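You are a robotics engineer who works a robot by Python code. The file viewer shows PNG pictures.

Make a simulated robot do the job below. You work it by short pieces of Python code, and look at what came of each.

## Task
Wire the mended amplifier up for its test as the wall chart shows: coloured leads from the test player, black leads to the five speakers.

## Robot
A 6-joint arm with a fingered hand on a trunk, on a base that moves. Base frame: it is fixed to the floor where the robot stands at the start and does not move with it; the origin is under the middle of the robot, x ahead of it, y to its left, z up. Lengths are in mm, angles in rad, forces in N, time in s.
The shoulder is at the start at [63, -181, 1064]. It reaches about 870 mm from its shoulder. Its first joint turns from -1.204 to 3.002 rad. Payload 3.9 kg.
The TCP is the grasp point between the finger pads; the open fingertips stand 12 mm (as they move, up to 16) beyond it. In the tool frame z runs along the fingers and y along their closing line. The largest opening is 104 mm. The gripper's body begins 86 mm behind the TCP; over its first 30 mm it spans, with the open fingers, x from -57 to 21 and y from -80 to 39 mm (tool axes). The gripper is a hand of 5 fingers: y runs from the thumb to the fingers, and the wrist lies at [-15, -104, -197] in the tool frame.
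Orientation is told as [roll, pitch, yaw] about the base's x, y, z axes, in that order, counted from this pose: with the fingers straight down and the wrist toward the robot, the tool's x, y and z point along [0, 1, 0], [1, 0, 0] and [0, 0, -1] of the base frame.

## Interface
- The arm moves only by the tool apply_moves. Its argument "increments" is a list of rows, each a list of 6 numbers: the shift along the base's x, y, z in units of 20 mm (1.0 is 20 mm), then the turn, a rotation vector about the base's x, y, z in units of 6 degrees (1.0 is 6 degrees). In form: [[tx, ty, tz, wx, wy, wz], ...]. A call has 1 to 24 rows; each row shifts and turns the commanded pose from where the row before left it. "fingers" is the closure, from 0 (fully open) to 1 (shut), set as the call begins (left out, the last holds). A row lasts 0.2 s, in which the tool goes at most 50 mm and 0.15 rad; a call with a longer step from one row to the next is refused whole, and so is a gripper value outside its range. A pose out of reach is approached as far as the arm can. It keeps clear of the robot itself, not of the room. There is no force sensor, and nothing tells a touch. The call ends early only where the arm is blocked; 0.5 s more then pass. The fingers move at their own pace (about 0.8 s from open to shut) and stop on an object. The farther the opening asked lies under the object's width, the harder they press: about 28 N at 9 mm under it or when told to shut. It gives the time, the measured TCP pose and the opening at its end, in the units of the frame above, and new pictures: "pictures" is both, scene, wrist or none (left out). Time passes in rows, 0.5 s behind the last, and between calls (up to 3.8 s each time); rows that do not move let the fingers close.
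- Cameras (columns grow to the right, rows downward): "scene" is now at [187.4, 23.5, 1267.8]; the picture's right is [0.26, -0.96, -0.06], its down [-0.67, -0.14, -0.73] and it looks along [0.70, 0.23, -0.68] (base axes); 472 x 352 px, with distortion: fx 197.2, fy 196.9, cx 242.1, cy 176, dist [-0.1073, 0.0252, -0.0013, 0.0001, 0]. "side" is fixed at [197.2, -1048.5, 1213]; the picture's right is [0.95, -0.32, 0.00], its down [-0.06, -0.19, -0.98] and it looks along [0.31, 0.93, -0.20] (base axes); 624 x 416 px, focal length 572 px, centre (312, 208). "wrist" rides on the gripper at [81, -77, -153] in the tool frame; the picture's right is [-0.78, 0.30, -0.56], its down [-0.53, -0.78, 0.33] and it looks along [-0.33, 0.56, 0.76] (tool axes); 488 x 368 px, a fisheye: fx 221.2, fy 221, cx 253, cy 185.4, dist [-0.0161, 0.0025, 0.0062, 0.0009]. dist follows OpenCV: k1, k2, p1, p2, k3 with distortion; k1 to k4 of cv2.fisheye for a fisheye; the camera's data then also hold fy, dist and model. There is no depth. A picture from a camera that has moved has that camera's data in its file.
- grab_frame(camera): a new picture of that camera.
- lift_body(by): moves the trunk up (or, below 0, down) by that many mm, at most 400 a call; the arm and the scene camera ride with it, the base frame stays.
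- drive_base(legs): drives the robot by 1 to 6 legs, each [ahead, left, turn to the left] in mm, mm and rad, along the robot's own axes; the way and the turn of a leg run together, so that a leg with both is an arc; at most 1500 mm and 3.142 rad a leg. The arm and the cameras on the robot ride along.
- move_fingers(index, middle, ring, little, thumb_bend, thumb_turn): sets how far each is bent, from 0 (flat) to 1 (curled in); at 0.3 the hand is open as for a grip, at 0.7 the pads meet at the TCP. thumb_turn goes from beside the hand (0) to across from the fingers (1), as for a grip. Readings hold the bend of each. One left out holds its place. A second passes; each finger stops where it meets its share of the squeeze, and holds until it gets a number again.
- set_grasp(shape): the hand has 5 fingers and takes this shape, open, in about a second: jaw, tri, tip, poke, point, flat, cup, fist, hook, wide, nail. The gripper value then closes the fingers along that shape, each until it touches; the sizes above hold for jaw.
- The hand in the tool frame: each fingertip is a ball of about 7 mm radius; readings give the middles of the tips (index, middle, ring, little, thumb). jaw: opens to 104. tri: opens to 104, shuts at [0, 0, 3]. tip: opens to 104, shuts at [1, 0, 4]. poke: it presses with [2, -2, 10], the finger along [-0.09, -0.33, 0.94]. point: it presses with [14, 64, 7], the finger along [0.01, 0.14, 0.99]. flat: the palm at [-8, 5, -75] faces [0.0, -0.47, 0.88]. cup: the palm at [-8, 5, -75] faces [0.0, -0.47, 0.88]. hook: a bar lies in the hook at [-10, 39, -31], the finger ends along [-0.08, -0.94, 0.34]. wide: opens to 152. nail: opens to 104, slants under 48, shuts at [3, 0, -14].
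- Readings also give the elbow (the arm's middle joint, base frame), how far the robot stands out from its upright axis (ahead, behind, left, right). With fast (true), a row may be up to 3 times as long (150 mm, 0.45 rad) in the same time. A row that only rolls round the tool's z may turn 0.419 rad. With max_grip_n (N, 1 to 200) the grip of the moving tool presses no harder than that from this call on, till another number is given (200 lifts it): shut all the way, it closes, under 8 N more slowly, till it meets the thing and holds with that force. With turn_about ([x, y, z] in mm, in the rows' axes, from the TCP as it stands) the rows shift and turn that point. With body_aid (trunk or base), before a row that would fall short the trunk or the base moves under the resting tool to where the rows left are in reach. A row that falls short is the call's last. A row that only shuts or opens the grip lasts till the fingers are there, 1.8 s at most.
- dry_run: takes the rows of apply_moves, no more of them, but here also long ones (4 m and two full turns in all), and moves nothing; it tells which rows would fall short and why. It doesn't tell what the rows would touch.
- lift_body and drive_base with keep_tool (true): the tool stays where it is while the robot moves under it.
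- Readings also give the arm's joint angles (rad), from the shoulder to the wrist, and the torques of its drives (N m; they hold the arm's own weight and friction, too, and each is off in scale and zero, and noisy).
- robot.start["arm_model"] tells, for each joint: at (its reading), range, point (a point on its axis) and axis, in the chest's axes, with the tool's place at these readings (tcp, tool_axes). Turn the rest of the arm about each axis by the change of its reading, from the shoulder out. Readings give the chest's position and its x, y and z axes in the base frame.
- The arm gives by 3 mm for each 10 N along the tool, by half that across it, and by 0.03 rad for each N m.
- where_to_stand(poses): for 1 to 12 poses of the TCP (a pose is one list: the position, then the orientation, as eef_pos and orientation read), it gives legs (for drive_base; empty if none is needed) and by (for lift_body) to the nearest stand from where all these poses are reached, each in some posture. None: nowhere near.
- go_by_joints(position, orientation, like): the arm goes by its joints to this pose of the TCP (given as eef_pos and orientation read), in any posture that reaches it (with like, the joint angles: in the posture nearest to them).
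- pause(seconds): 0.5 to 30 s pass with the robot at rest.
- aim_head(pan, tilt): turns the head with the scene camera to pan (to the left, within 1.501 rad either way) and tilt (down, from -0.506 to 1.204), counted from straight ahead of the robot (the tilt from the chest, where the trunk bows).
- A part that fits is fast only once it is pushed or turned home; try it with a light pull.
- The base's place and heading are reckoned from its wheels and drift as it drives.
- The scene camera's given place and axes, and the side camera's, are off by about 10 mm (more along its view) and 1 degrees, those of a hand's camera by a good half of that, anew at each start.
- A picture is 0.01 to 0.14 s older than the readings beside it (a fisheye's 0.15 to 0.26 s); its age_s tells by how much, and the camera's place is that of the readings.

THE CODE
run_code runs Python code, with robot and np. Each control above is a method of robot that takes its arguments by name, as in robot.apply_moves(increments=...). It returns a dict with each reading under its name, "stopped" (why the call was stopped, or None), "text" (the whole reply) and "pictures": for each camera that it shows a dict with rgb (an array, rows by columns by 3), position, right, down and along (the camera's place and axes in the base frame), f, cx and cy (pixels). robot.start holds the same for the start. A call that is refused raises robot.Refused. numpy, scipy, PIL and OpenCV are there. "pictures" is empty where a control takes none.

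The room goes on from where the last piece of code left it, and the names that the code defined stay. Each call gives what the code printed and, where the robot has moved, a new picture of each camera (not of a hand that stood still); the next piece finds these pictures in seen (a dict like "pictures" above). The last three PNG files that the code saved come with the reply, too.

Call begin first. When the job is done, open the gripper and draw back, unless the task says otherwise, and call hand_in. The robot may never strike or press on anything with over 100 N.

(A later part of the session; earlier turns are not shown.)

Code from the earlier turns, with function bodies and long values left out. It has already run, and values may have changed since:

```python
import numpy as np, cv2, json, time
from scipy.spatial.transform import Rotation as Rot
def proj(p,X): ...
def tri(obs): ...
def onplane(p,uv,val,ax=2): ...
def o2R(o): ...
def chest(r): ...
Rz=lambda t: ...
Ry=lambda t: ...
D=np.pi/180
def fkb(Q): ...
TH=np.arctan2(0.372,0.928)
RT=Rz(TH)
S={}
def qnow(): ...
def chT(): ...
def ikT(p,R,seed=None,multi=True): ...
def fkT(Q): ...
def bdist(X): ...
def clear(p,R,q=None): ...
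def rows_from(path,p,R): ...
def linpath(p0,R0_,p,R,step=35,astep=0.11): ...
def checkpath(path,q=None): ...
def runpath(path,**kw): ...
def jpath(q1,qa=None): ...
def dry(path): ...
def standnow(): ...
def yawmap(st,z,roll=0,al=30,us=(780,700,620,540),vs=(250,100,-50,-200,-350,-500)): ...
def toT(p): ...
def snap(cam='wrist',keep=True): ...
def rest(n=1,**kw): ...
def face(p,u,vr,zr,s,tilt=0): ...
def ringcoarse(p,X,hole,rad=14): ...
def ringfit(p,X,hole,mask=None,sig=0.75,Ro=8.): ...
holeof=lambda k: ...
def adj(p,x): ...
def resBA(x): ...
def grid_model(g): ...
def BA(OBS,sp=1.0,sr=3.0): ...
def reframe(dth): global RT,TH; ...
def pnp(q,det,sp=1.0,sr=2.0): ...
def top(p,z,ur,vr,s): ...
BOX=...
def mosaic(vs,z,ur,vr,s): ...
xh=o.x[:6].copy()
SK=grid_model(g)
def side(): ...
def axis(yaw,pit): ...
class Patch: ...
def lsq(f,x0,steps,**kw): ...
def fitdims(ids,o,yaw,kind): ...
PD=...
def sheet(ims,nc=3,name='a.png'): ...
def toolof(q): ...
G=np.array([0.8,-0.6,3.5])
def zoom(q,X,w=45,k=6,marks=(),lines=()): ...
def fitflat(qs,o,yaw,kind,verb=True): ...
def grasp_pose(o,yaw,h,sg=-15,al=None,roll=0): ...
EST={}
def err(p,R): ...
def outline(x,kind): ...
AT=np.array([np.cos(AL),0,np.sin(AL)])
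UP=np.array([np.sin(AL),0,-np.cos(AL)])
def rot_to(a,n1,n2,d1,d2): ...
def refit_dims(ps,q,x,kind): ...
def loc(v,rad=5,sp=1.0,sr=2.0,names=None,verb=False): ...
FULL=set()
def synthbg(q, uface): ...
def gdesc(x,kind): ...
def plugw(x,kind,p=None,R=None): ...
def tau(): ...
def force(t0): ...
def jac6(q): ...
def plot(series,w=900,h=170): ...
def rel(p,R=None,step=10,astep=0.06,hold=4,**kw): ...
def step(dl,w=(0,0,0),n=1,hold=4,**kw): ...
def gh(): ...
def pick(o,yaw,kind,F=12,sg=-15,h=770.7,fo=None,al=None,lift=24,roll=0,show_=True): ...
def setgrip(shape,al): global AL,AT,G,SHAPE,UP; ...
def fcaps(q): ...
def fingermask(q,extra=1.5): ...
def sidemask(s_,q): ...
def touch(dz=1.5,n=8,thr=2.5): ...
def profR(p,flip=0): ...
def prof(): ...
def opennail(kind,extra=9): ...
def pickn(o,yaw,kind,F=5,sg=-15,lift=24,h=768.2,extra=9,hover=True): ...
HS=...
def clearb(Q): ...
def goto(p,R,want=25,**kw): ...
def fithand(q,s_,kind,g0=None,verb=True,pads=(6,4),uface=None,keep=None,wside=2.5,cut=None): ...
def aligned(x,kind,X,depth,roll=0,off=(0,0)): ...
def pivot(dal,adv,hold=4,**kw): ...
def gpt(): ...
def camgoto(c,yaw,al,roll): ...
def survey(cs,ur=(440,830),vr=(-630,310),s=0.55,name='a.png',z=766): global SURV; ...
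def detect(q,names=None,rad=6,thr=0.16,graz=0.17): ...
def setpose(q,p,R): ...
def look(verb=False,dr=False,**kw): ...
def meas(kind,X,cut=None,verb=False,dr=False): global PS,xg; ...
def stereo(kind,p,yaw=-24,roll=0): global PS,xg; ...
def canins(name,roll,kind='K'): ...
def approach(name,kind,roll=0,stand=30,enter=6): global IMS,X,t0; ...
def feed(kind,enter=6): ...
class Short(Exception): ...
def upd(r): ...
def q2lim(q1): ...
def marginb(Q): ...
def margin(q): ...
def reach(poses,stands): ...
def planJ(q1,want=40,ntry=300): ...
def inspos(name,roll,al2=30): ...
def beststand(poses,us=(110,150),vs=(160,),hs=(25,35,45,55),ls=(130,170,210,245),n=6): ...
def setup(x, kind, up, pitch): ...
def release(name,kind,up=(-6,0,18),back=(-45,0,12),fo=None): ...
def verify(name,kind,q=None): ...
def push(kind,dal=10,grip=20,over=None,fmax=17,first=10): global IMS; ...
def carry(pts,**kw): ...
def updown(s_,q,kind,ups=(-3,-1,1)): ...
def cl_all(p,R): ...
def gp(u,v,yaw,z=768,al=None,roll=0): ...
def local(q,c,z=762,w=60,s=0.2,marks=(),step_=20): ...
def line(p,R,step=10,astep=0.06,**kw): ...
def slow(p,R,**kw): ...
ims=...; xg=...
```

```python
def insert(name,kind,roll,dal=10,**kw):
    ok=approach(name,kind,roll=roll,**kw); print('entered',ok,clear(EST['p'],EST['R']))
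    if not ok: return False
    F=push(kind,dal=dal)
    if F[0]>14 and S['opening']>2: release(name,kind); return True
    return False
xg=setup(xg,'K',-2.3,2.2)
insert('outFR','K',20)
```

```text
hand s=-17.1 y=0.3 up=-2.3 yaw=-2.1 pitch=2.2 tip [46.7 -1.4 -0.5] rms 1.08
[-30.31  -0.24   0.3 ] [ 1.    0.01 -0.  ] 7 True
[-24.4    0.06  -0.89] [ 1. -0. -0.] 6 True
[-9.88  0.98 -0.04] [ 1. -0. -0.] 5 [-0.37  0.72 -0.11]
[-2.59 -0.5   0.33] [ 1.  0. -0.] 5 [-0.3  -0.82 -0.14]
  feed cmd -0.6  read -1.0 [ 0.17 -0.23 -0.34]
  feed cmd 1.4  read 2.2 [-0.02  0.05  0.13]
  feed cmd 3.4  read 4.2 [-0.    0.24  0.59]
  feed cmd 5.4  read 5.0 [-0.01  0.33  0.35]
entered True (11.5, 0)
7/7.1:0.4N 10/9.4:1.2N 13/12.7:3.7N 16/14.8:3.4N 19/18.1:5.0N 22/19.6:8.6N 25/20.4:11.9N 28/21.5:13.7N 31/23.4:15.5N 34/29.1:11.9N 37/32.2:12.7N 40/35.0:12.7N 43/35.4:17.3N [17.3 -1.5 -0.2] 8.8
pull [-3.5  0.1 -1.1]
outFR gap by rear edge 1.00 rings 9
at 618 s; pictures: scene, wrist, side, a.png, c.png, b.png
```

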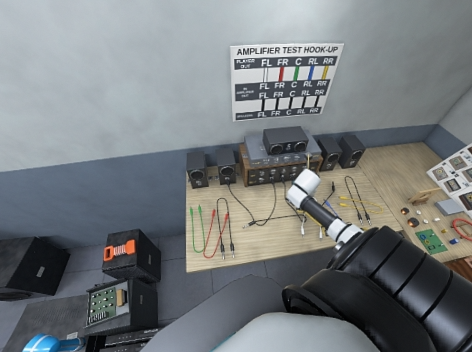

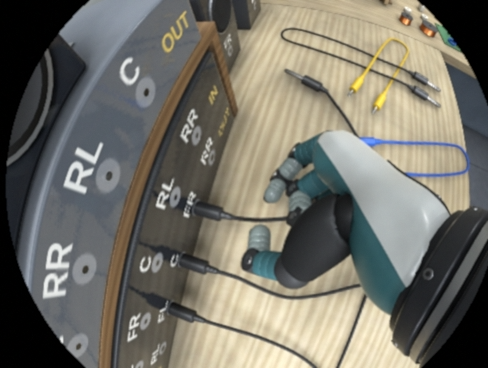

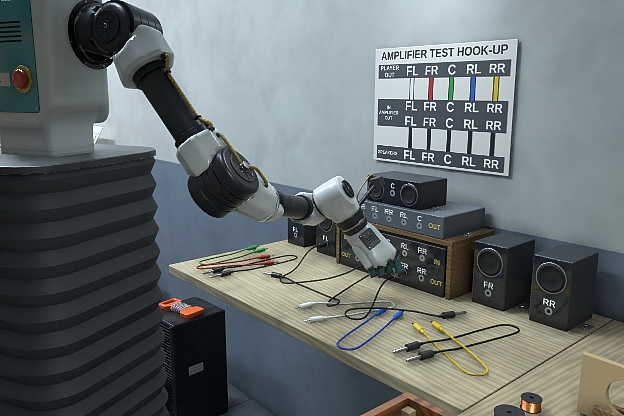

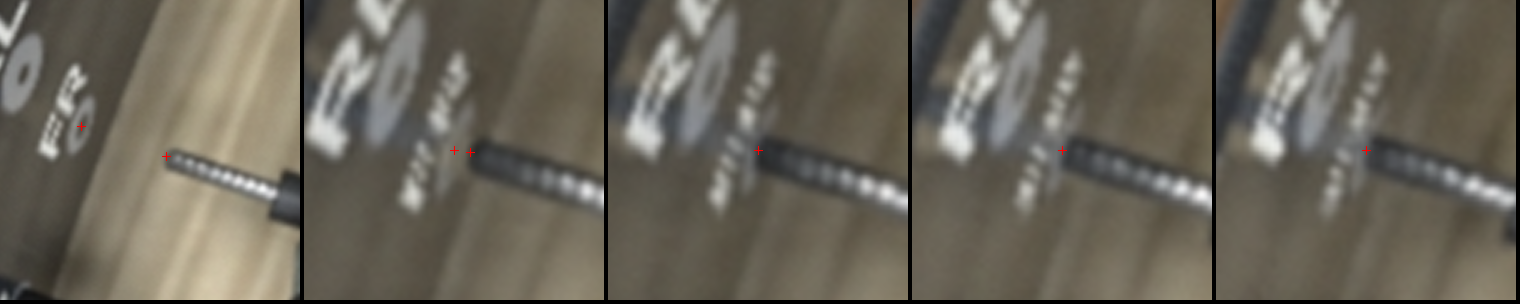

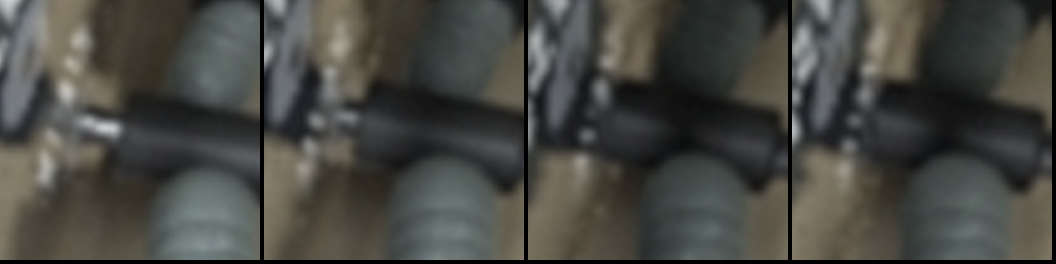

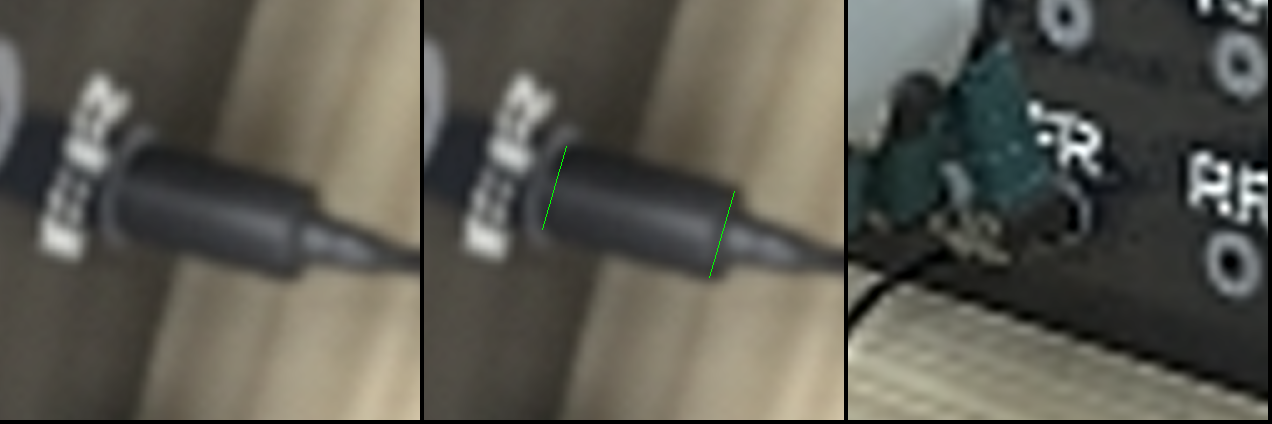

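```python
OFF=np.zeros(3)
def pose(r=None):
    r=r or S; return RT.T@(np.array(r['eef_pos'],float)-OFF),RT.T@o2R(r['orientation'])
def chT():
    c,Rc=chest(S); return RT.T@(c-OFF),RT.T@Rot.from_matrix(Rc).as_matrix()
def toT(p):
    q=dict(p)
    for k in('right','down','along'): q[k]=RT.T@np.array(p[k],float)
    q['position']=RT.T@(np.array(p['position'],float)-OFF); return q
def standnow():
    x,y,h=S['robot x, y, heading']; b=RT.T@(np.array([x,y,0])-OFF); return (round(float(b[0]),1),round(float(b[1]),1),float(h-TH),-S['trunk travel left (down, up)'][0]-179)
def register(vs,rad=14):
    global OFF,RT,TH
    A=[];B=[];W=[]
    for v in vs:
        q0_=adj(v,xh); names=[k for k in SK if k not in FULL]; det=detect(q0_,names,rad); q,x,e=pnp(q0_,det,8,15)
        det=[d for d in detect(q,names,2) if np.linalg.norm(proj(q,SK[d[0]])[0]-d[1])<1.5]; q,x,e=pnp(q0_,det,8,15); print('reg',len(det),x,round(e,2))
        if len(det)>=4 and e<0.3: (a,Ra),(b,Rb)=toolof(q0_),toolof(q); A.append(a);B.append(b);W.append(Rot.from_matrix(Rb@Ra.T).as_rotvec()[2])
    if not A: print('no registration'); return
    w=np.mean(W); M=Rz(w); t=np.mean(B,0)-M@np.mean(A,0); t[2]=0   # new T = M old + t
    TH-=w; RT=Rz(TH); OFF=OFF-RT@t; print('turn mrad',round(w*1000,1),'shift',np.mean(B,0)-np.mean(A,0),standnow())
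def drive(u,v,h,l):
    st=standnow(); d=Rz(-st[2])@np.array([u-st[0],v-st[1],0]); legs=[]
    if np.linalg.norm(d)>5: legs.append([d[0],d[1],0])
    if abs(h*D-st[2])>0.01: legs.append([0,0,h*D-st[2]])
    if legs: upd(robot.drive_base(legs=legs))
    if abs(l-st[3])>5: upd(robot.lift_body(by=l-st[3]))
    print(standnow(),pose()[0])
step([-30,0,50],n=3,hold=0); goto(*gp(680,-200,10,980,20)); print(pose()[0])
drive(120,-110,25,175); upd(robot.aim_head(pan=-0.5,tilt=0.85))
vs=[]
for c in ((700,-330,40,880,25),(690,-260,60,870,20)):
    if goto(*gp(*c)): rest(4); vs.append(snap())
register(vs); q=look(True)
```

```text
[ 684.99 -199.69  967.1 ]
(114.7, -105.6, 0.43604670422506664, 175.0) [ 648.12 -461.13  889.3 ]
reg 9 [ 1.04 -1.04 -0.16 -0.79 -0.89 -1.94] 0.09
reg 11 [ 0.26 -0.84 -1.43 -0.74 -0.11 -0.66] 0.06
turn mrad 1.2 shift [ 0.03 -0.44  1.2 ] (114.5, -106.8, 0.43723434999377825, 175.0)
loc 319 11 [-0.15 -0.75 -1.49 -0.36  0.1   0.3 ] 0.05
at 632 s; pictures: scene, wrist, side
```

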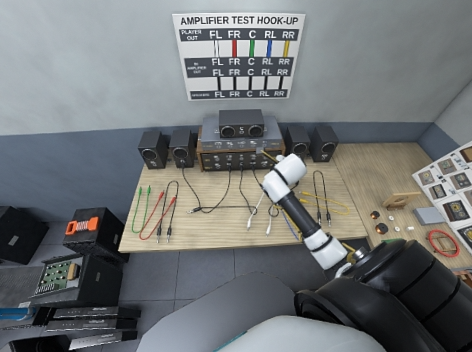

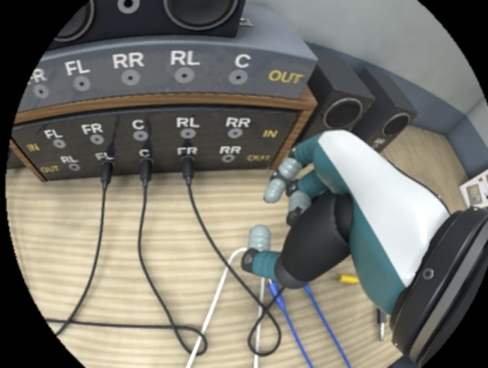

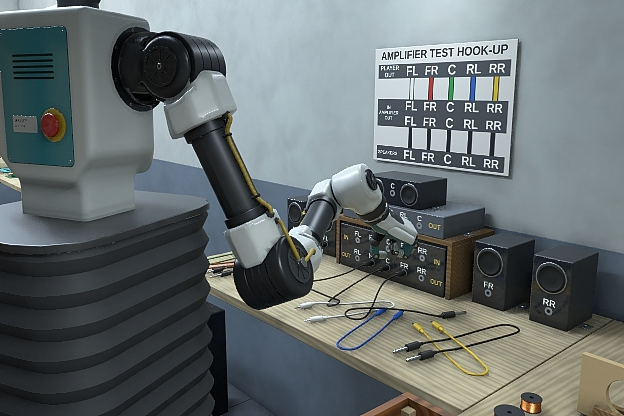

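```python
survey([([640,-330,970],50,-5,10),([620,-470,970],60,-5,10)],vr=(-630,-100),s=0.45)
print([len(v['det']) for v in SURV])
for n in('sFR','sRR','outRR'): print(n,canins(n,0),canins(n,20))
```

```text
skip [620, -470, 970] [ 620.09 -573.29  821.07] None
[2]
sFR [(0.54, (28.7, 16)), (0.59, (3.3, 0)), (0.58, (2.7, 0))] [(0.67, (21.1, 11)), (0.71, (22.3, 11)), (0.68, (2.7, 16))]
sRR [(0.76, (10.1, 15)), (0.81, (10.1, 15)), (0.7, (2.7, 16))] [(0.85, (6.5, 15)), (0.91, (6.4, 15)), (0.81, (2.7, 16))]
outRR [(0.22, (28.7, 16)), (0.29, (13.6, 0)), (0.3, (2.1, 16))] [(0.31, (21.1, 11)), (0.38, (19.6, 0)), (0.36, (2.1, 16))]
at 634 s; pictures: scene, wrist, side, a.png
```

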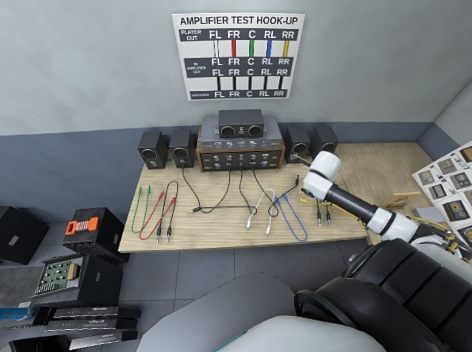

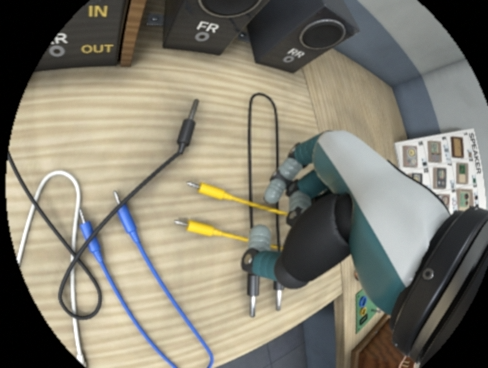

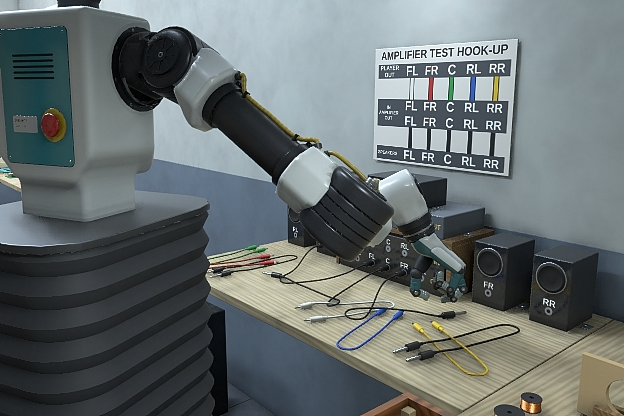

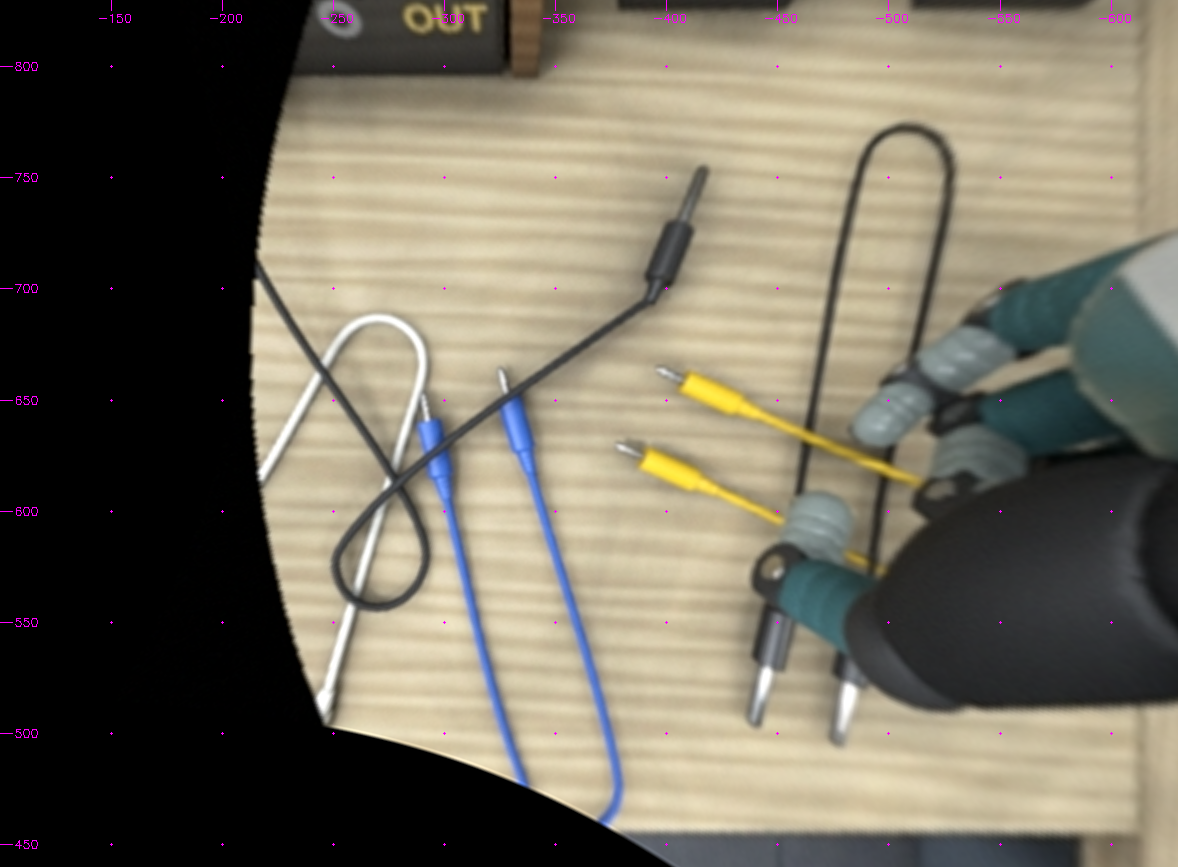

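```python
BOX[-1]=((-800,630),(-1200,-680),(700,920)); BOX.append(((-800,1100),(-1200,-612),(700,760)))
setgrip('nail',21)
xg=pickn([728,-406],-21*D,'K',sg=-17)
if xg is not None:
    rest(1,fingers=1.0,max_grip_n=8); xg=setup(xg,'K',-2.3,1.5); ims=stereo('K',[700,-420,790]); sheet(ims,2,'b.png')
```

```text
flat [ 726.78 -405.93  765.97] [-21.94  -0.02] rms 0.8
flat [ 726.52 -406.13  765.98] [-21.61  -0.02] rms 0.86
at [ 0.63 -0.15 -0.54  0.11 -0.06 -0.43] 767.7 -0.8
shut 9.8 [3.9, 11.3, -13.4] [3.4, -14.3, -15.1] 767.5 [ 0.05  0.06 -0.52]
hand s=-16.4 y=0.3 up=-1.6 yaw=-2.5 pitch=0.0 tip [46.  -1.7 -1.5] rms 0.8
lifted 9.7 [3.0, 10.6, -12.5] [3.4, -14.3, -15.1]
hand s=-16.5 y=0.1 up=-1.6 yaw=-3.3 pitch=-0.0 tip [46.  -2.6 -1.6] rms 0.79
hand s=-16.7 y=0.2 up=-2.1 yaw=-1.6 pitch=-0.9 tip [46.3 -1.  -2.8] rms 1.01
hand s=-16.7 y=0.3 up=-2.2 yaw=-1.7 pitch=-0.6 tip [46.3 -1.1 -2.8] rms 0.88
at 649 s; pictures: scene, wrist, side, a.png, b.png
```

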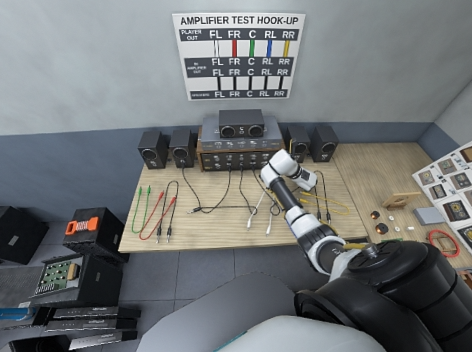

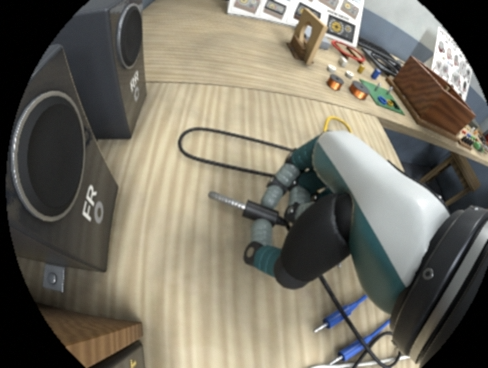

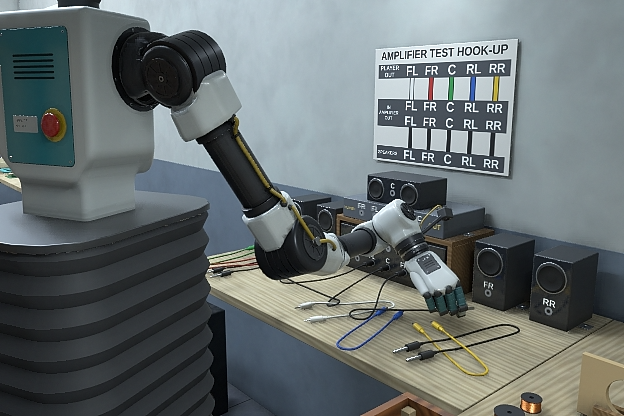

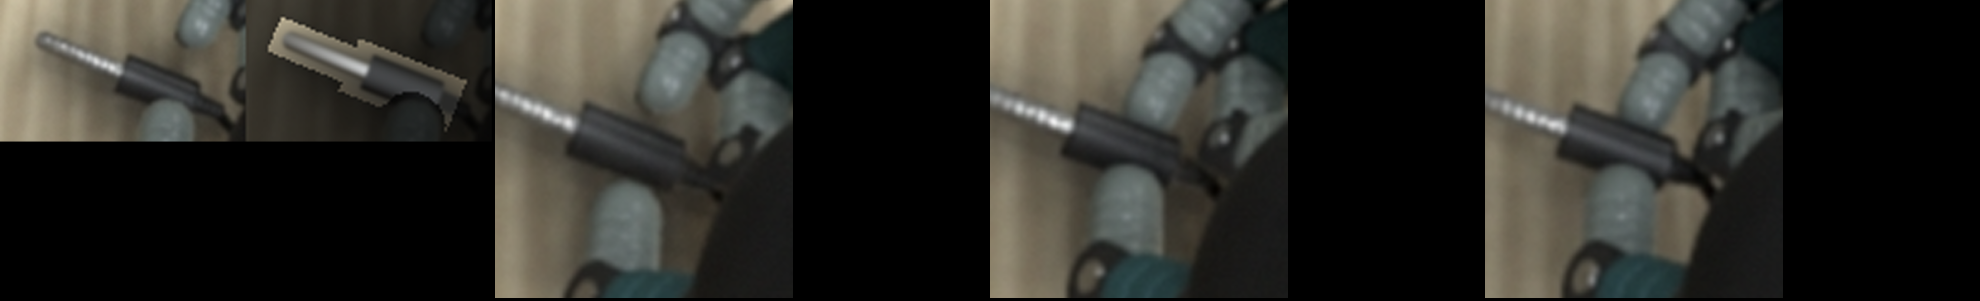

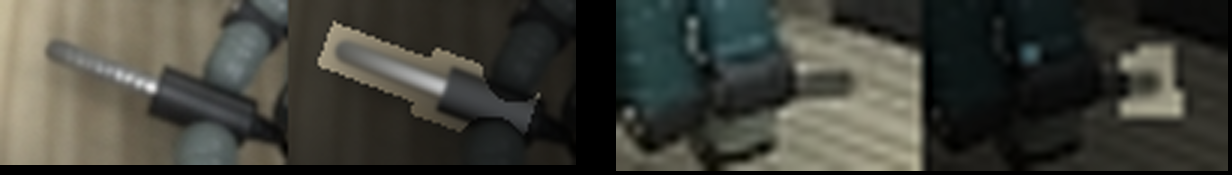

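```python
xg=setup(xg,'K',-2.1,0)
insert('sFR','K',15,dal=12)
```

```text
hand s=-17.0 y=-0.8 up=-2.1 yaw=-0.7 pitch=-0.0 tip [46.6 -1.3 -2.1] rms 0.97
[-29.02  -1.37   1.69] [ 1.   -0.03 -0.  ] 1 True
[-23.83  -0.47  -1.36] [ 1.  0. -0.] 2 True
[-10.07   0.08  -0.06] [ 1.  0. -0.] 1 [-0.06  0.09 -0.02]
[-2.9  -0.01 -0.02] [ 1.  0. -0.] 0 [0. 0. 0.]
  feed cmd -0.9  read -0.5 [-0.03  0.2   0.69]
  feed cmd 1.1  read 0.9 [-0.26  0.66  0.38]
  feed cmd 3.1  read 2.4 [-0.02  0.13  0.54]
  feed cmd 5.1  read 6.1 [0.33 0.62 0.75]
entered True (27.6, 16)
7/6.8:-0.0N 10/8.7:1.3N 13/11.3:3.7N 16/15.1:3.6N 19/18.5:3.1N 22/19.5:4.2N 25/21.6:7.0N 28/22.7:10.2N 31/27.8:7.3N 34/31.1:7.3N 37/33.0:7.9N 40/33.8:13.8N 43/37.4:14.6N 46/38.4:17.2N [17.2 -1.8 -1.4] 7.3
pull [-2.1  2.7 -0.4]
sFR gap by rear edge 0.25 rings 1
at 684 s; pictures: scene, wrist, side, a.png, c.png, b.png
```

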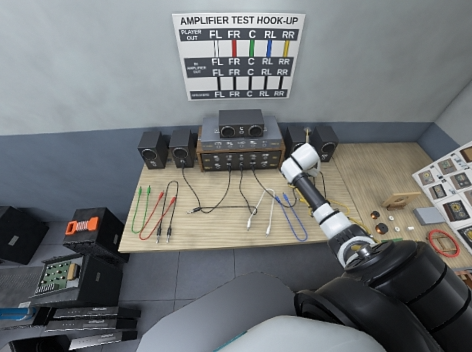

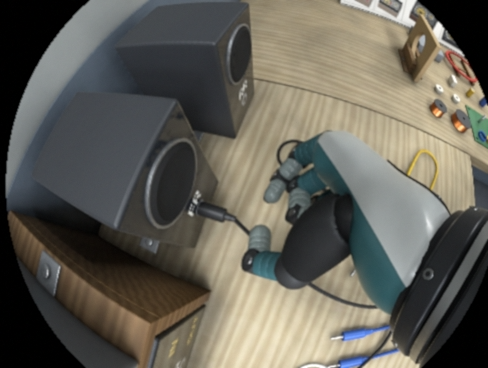

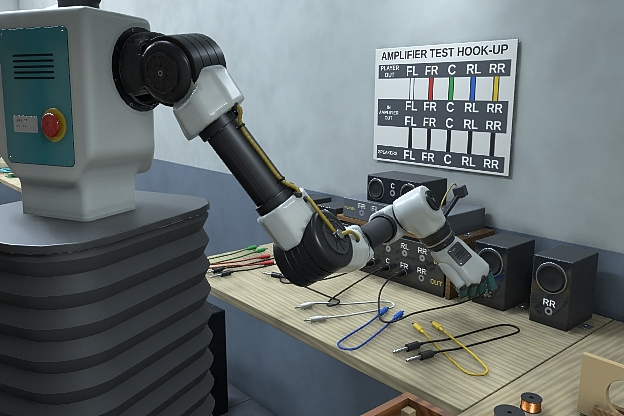

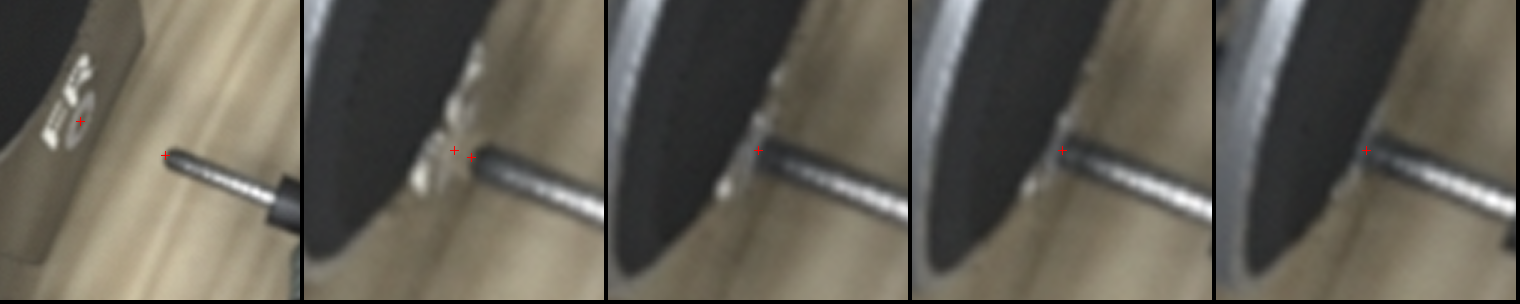

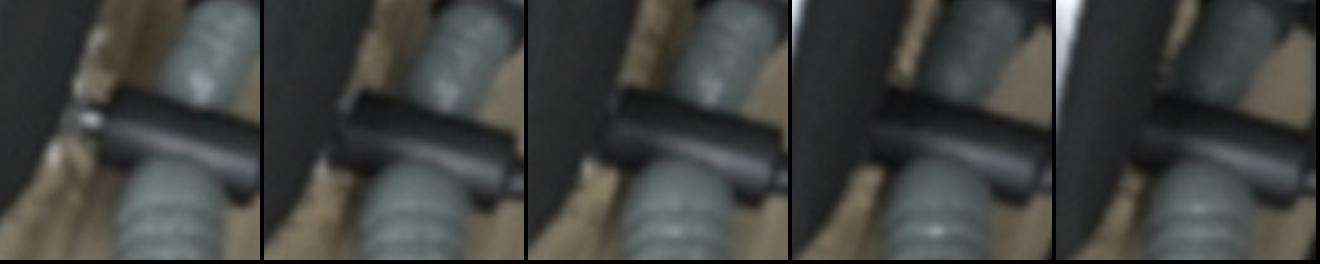

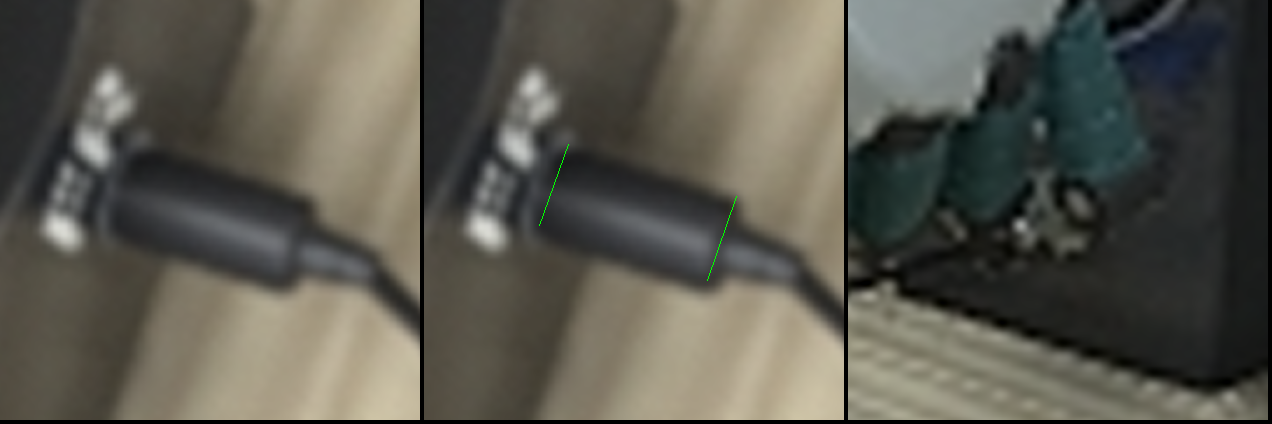

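```python
step([-20,0,45],n=3,hold=0); st=standnow()
for u,v in ((543,-485),(543,-515),(548,-449),(548,-420)):
    print(u,v,[(al,reach([gp(u,v,170,z,al) for z in (768,810)],[st])[0][0]) for al in (0,10,21,27)])
for y in (140,110,80,50,20): print(y,[reach([gp(u,v,y,830,21)],[st])[0][0,0].round(2) for u,v in ((560,-500),(620,-500),(680,-500),(720,-520))])
```

```text
543 -485 [(0, array([ 0.5, -1. ])), (10, array([0.79, 0.45])), (21, array([0.5 , 0.58])), (27, array([0.32, 0.39]))]
543 -515 [(0, array([ 0.5, -1. ])), (10, array([0.69, 0.49])), (21, array([0.41, 0.49])), (27, array([0.11, 0.29]))]
548 -449 [(0, array([ 0.55, -1.  ])), (10, array([0.79, 0.54])), (21, array([0.56, 0.64])), (27, array([0.39, 0.45]))]
548 -420 [(0, array([ 0.51, -1.  ])), (10, array([0.79, 0.6 ])), (21, array([0.6 , 0.69])), (27, array([0.44, 0.5 ]))]
140 [np.float64(0.01), np.float64(0.61), np.float64(-0.03), np.float64(-1.0)]
110 [np.float64(-1.0), np.float64(-1.0), np.float64(0.56), np.float64(0.39)]
80 [np.float64(-1.0), np.float64(-1.0), np.float64(-1.0), np.float64(0.17)]
50 [np.float64(-1.0), np.float64(-1.0), np.float64(0.3), np.float64(0.39)]
20 [np.float64(-1.0), np.float64(-1.0), np.float64(0.79), np.float64(0.87)]
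at 685 s; pictures: scene, wrist, side
```

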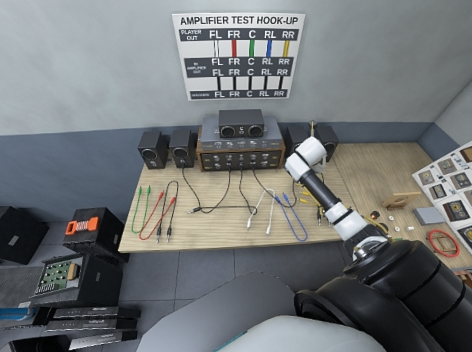

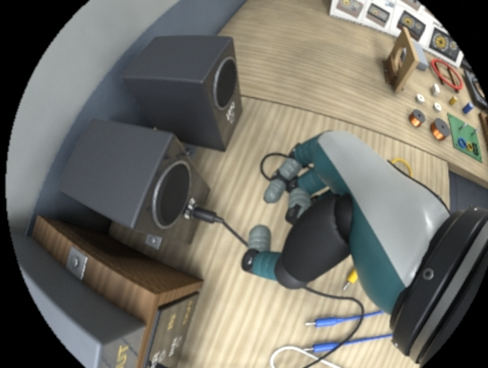

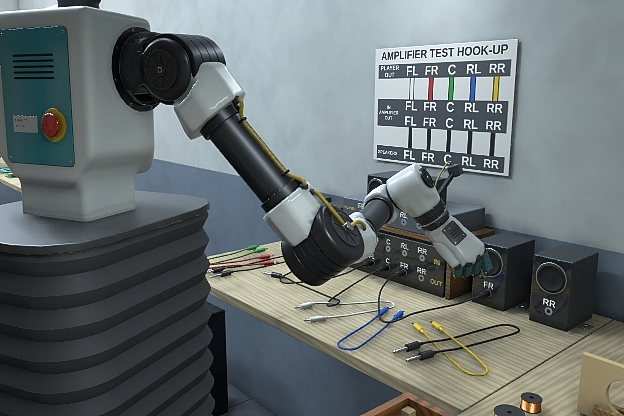

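```python
def toshape(sh,al,f):
    if S['shape']!=sh:
        assert gpt()[2]>800,gpt()
        upd(robot.set_grasp(shape=sh))
    setgrip(sh,al); rest(4,fingers=f,max_grip_n=200)
def nudge(o,yaw,kind,dl,dyaw=0,al=12,sg=-13,extra=9,fit=True):
    f=1-(2*PD[kind]['rb']+extra)/104; toshape('tip',al,f)
    p,R=grasp_pose(o,yaw,771.8,sg)
    if goto(p+[0,0,28],R) is None: return
    rest(4); q=look(); x=np.r_[o[0],o[1],0,yaw]
    if fit: x,ps=fitflat([q],o,yaw,kind)
    p,R=grasp_pose(x,x[3],771.8,sg); rel(p+[0,0,12],R); q=look(); t0=tau()
    if fit: x,ps=fitflat([q],x,x[3],kind); p,R=grasp_pose(x,x[3],771.8,sg)
    rel(p,R,step=6); q=look(); print(gh(),force(t0)); ims=[zoom(q,gpt(),60,4)]
    rest(4,fingers=1-(2*PD[kind]['rb']+1)/104)
    c=gpt(); R2=Rz(dyaw*D)@R; p2=c+[dl[0],dl[1],0]-R2@G; rel(p2,R2,step=6); rest(3,fingers=f); ims.append(zoom(look(),gpt(),60,4))
    step([0,0,45],n=4); q=look(); ims.append(zoom(q,gpt(),60,4)); sheet(ims,3)
    y2=x[3]+dyaw*D; o2=c[:2]+dl-sg*axis(y2,0)[:2]; print('now about',o2,y2/D); return o2,y2
def showpath(p,R):
    q1=ikT(p,R); pa=planJ(q1,25)
    if pa is None: print('none'); return
    for a,b in pa[::3]+pa[-1:]:
        aw=b@AT; print((a+b@G).round(0),'yaw %.0f pitch %.0f'%(np.arctan2(aw[1],aw[0])/D,np.arcsin(aw[2])/D),clear(a,b))
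    return pa
pa=showpath(*gp(543,-485,170,830,15))
```

```text
[ 744. -422.  866.] yaw 2 pitch 8 (58.1, 16)
[ 737. -422.  860.] yaw 17 pitch 1 (71.2, 15)
[ 722. -422.  855.] yaw 33 pitch -6 (71.3, 15)
[ 699. -423.  850.] yaw 52 pitch -10 (79.9, 15)
[ 673. -426.  848.] yaw 70 pitch -11 (74.3, 15)
[ 646. -431.  847.] yaw 89 pitch -9 (69.2, 15)
[ 618. -438.  846.] yaw 106 pitch -4 (67.3, 15)
[ 592. -447.  846.] yaw 123 pitch 2 (69.1, 15)
[ 571. -456.  844.] yaw 139 pitch 5 (70.1, 11)
[ 555. -467.  840.] yaw 153 pitch 4 (72.1, 11)
[ 546. -479.  834.] yaw 165 pitch -2 (67.0, 2)
[ 543. -485.  830.] yaw 170 pitch -6 (55.8, 2)
at 685 s; pictures: none, as the robot has not moved
```

```python
runpath(pa); rest(2); look()
res=nudge([526,-482],170*D,'K',[-4,-28])
```

```text
flat [ 523.48 -481.06  765.94] [167.2   -0.03] rms 1.17
flat [ 523.84 -481.09  765.93] [167.39  -0.08] rms 1.3
772.5 [-0.15 -0.18  0.64]
Traceback (most recent call last):
  File "code95", line 3, in <module>
    res=nudge([526,-482],170*D,'K',[-4,-28])
  File "code94", line 18, in nudge
    step([0,0,45],n=4); q=look(); ims.append(zoom(q,gpt(),60,4)); sheet(ims,3)
    ~~~~^^^^^^^^^^^^^^
  File "code41", line 10, in step
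    r=upd(robot.apply_moves(increments=[list(np.r_[RT@np.array(dl,float)/20,RT@np.array(w,float)/(6*D)]/n)]*n+Z*hold,**kw))
  File "code61", line 8, in upd
    if bad or r.get('stopped'): raise Short(str(r.get('stopped'))+' '+' '.join(str(r[k]) for k in bad))
                                ^^^^^^^^^^^^^^^^^^^^^^^^^^^^^^^^^^^^^^^^^^^^^^^^^^^^^^^^^^^^^^^^^^^^^^^
Short: None row 4 (row 4: joint 4 at its end (1 is at the shoulder); short by 9.0 mm and 0.0 rad)
at 709 s; pictures: scene, wrist, side
```

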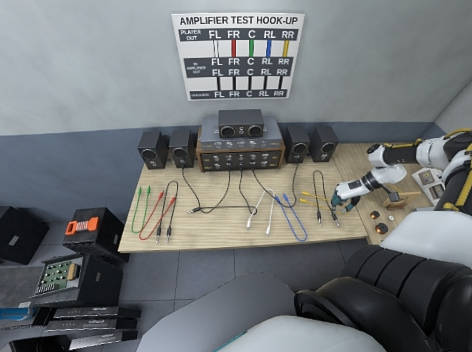

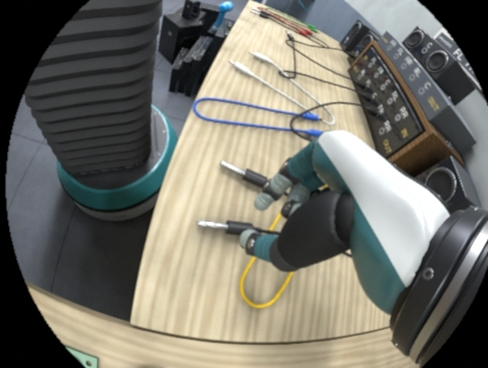

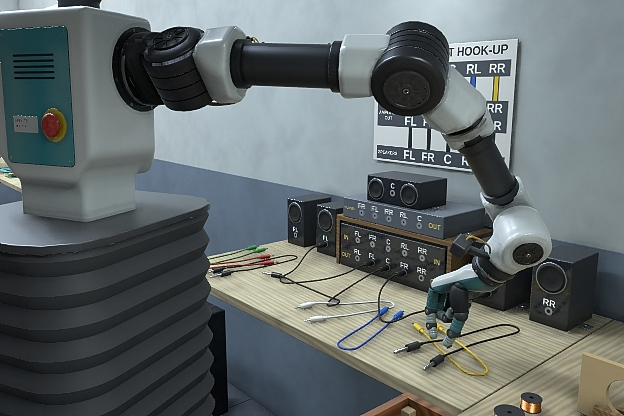

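```python
q=look(); print(qnow(),gpt()); t_=onplane(q,[198,224],766)[0]; x,ps=fitflat([q],t_-29.6*axis(167*D,0),167*D,'K')
toshape('nail',21,0.8)
for z in (768,795,830):
    p,R=grasp_pose(x,x[3],z,-17); print(z,ikT(p,R),checkpath(linpath(*pose(),p,R)))
```

```text
[-0.9   1.68  1.24  2.89 -1.01 -1.88] [ 535.01 -512.93  806.79]
flat [ 522.22 -518.19  765.94] [181.31   0.01] rms 1.5
768 [ 0.13  0.98  0.85  1.61 -1.74 -1.68] {'ok': True, 'clear': (-3.5, 'arm'), 'margin': 0.27, 'jump': 0.73, 'q': array([ 0.13,  0.98,  0.85,  1.61, -1.73, -1.68])}
795 [ 0.01  1.07  1.    1.76 -1.7  -1.6 ] {'ok': True, 'clear': (6.9, 'arm'), 'margin': 0.31, 'jump': 0.67, 'q': array([ 0.01,  1.07,  1.  ,  1.76, -1.7 , -1.6 ])}
830 [-0.12  1.2   1.13  1.93 -1.64 -1.54] {'ok': True, 'clear': (30.4, 'arm'), 'margin': 0.37, 'jump': 0.57, 'q': array([-0.12,  1.2 ,  1.12,  1.93, -1.64, -1.54])}
at 712 s; pictures: scene, wrist, side
```

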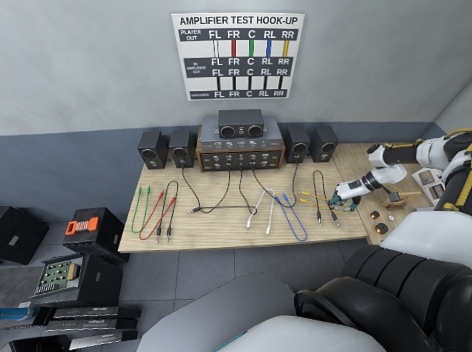

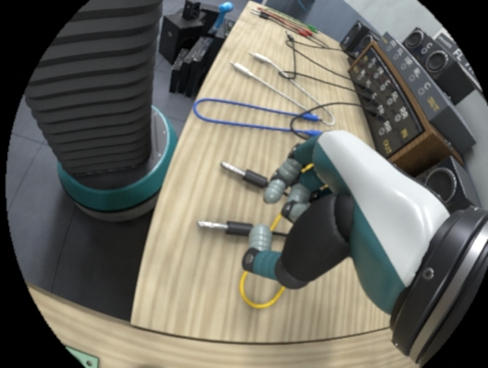

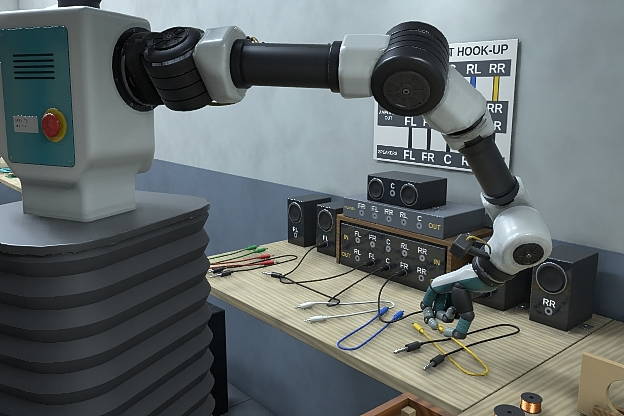

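```python
for o_,y in (([522,-518],181),([531,-446],168)):
    for al in (12,16,21,25):
        p,R=grasp_pose(o_,y*D,768,-17,al*D); qq=ikT(p,R); ps=fkT(qq)[2][0]; print(o_,al,qq,clear(p,R,qq),ps[2].round(0),ps[3].round(0),ps[4].round(0))
sc_=toT(seen['scene']); sd_=side()
print(tri([(sc_,np.array([396,196.])),(sd_,np.array([583,353.]))]))
sheet([cv2.resize(sc_['rgb'][130:290,320:472],None,fx=5,fy=5,interpolation=cv2.INTER_CUBIC)])
```

```text
[522, -518] 12 [-0.15  1.11  1.08  1.87 -1.47 -1.71] (-1.3, 'arm') [ 333. -534. 1097.] [ 419. -565. 1053.] [ 596. -621.  943.]
[522, -518] 16 [-0.03  1.05  0.99  1.77 -1.59 -1.68] (-2.5, 'arm') [ 344. -519. 1082.] [ 430. -554. 1039.] [ 608. -620.  939.]
[522, -518] 21 [ 0.13  0.98  0.85  1.62 -1.73 -1.68] (-3.9, 'arm') [ 365. -496. 1068.] [ 447. -537. 1025.] [ 623. -620.  932.]
[522, -518] 25 [ 0.28  0.92  0.69  1.46 -1.83 -1.72] (-4.3, 'arm') [ 388. -473. 1062.] [ 466. -519. 1017.] [ 634. -620.  926.]
[531, -446] 12 [-0.35  1.18  1.38  2.   -1.12 -1.38] (3.3, 16) [ 317. -552. 1119.] [ 406. -559. 1069.] [ 580. -563.  943.]
[531, -446] 16 [-0.25  1.12  1.31  1.94 -1.25 -1.35] (3.2, 16) [ 321. -541. 1101.] [ 411. -553. 1054.] [ 592. -565.  939.]
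[531, -446] 21 [-0.13  1.05  1.22  1.86 -1.41 -1.31] (3.0, 16) [ 330. -526. 1081.] [ 420. -543. 1037.] [ 606. -568.  932.]
[531, -446] 25 [-0.03  1.    1.12  1.8  -1.53 -1.3 ] (2.9, 16) [ 340. -511. 1067.] [ 430. -533. 1025.] [ 617. -571.  926.]
(array([ 562.02, -736.64,  855.3 ]), [0.1, 0.3])
at 712 s; pictures: a.png
```

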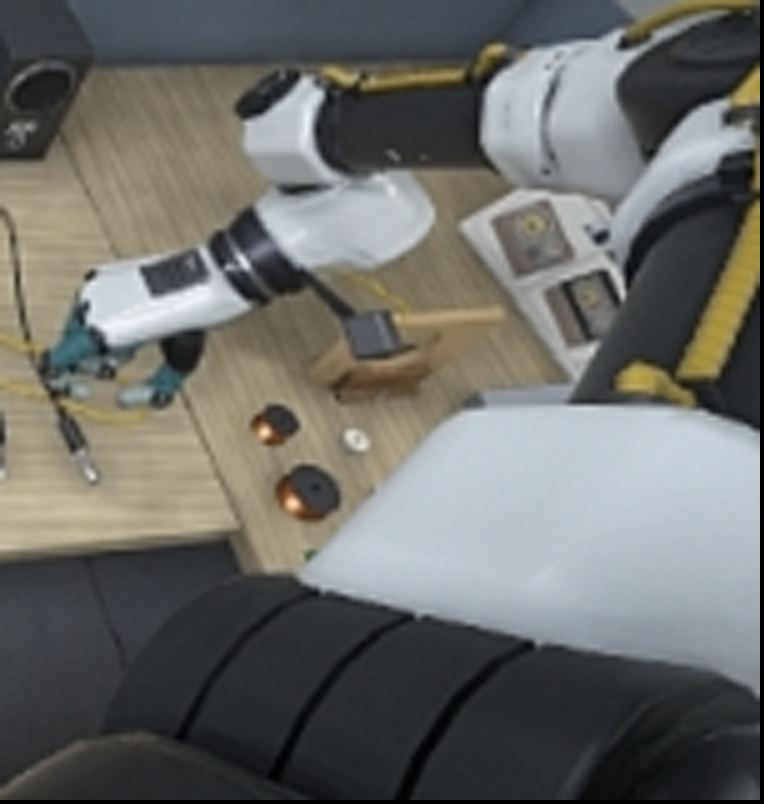

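```python
BOX[-2]=((-800,595),(-1200,-725),(700,865)); BOX+=[((-800,530),(-1200,-635),(700,795)),((-800,700),(-1400,-950),(700,1150))]
def armpts(Q):
    c,Rc=chT(); p,R,ps,ax=fkb(np.atleast_2d(Q)); ps=ps@Rc.T+c; ax=ax@Rc.T; e=ps[:,3]+239*ax[:,3]
    L=np.concatenate([ps[:,2:3],np.linspace(ps[:,3],e,4,axis=1),ps[:,4:5]],1); return L,np.array([70,62,48,48,52,62.])
def clear(p,R,q=None):
    d=bdist(p+HS[:,:3]@R.T)-HS[:,3]; m=d.min(); w=int(d.argmin())
    if q is not None:
        L,rr=armpts(q); d2=(bdist(L[0])-rr).min()
        if d2<m: m=d2;w='arm'
    return round(float(m),1),w
def clearb(Q):
    p,R,ps=fkT(Q); X=p[:,None]+np.einsum('nij,kj->nki',R,np.vstack([HS[:,:3],[G,G+40*AT-3*UP]])); rr=np.r_[HS[:,3],8,4]
    d=(bdist(X)-rr).min(1); L,r2=armpts(Q); b=np.array(standnow()[:2]); body=np.linalg.norm(X[...,:2]-b,axis=-1).min(1)-290
    return np.minimum(np.minimum(d,(bdist(L)-r2).min(1)),body),p
xg=pickn(x,x[3],'K',sg=-17)
```

```text
flat [ 522.07 -515.78  765.94] [186.78  -0.02] rms 1.92
flat [ 522.27 -515.68  765.94] [185.86   0.01] rms 1.9
at [ 0.15  0.13  0.06  0.15 -0.15  0.46] 768.3 -0.6
shut 8.2 [3.7, 9.8, -13.4] [2.8, -14.0, -15.8] 769.3 [ 0.06  0.36 -0.15]
hand s=-18.5 y=1.9 up=-3.4 yaw=-5.6 pitch=-0.0 tip [48.  -2.8 -3.4] rms 1.14
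lifted 8.2 [3.7, 9.8, -13.4] [2.8, -14.0, -15.8]
hand s=-18.6 y=0.1 up=-3.4 yaw=-2.0 pitch=-0.0 tip [48.1 -1.6 -3.4] rms 1.21
at 725 s; pictures: scene, wrist, side, a.png
```

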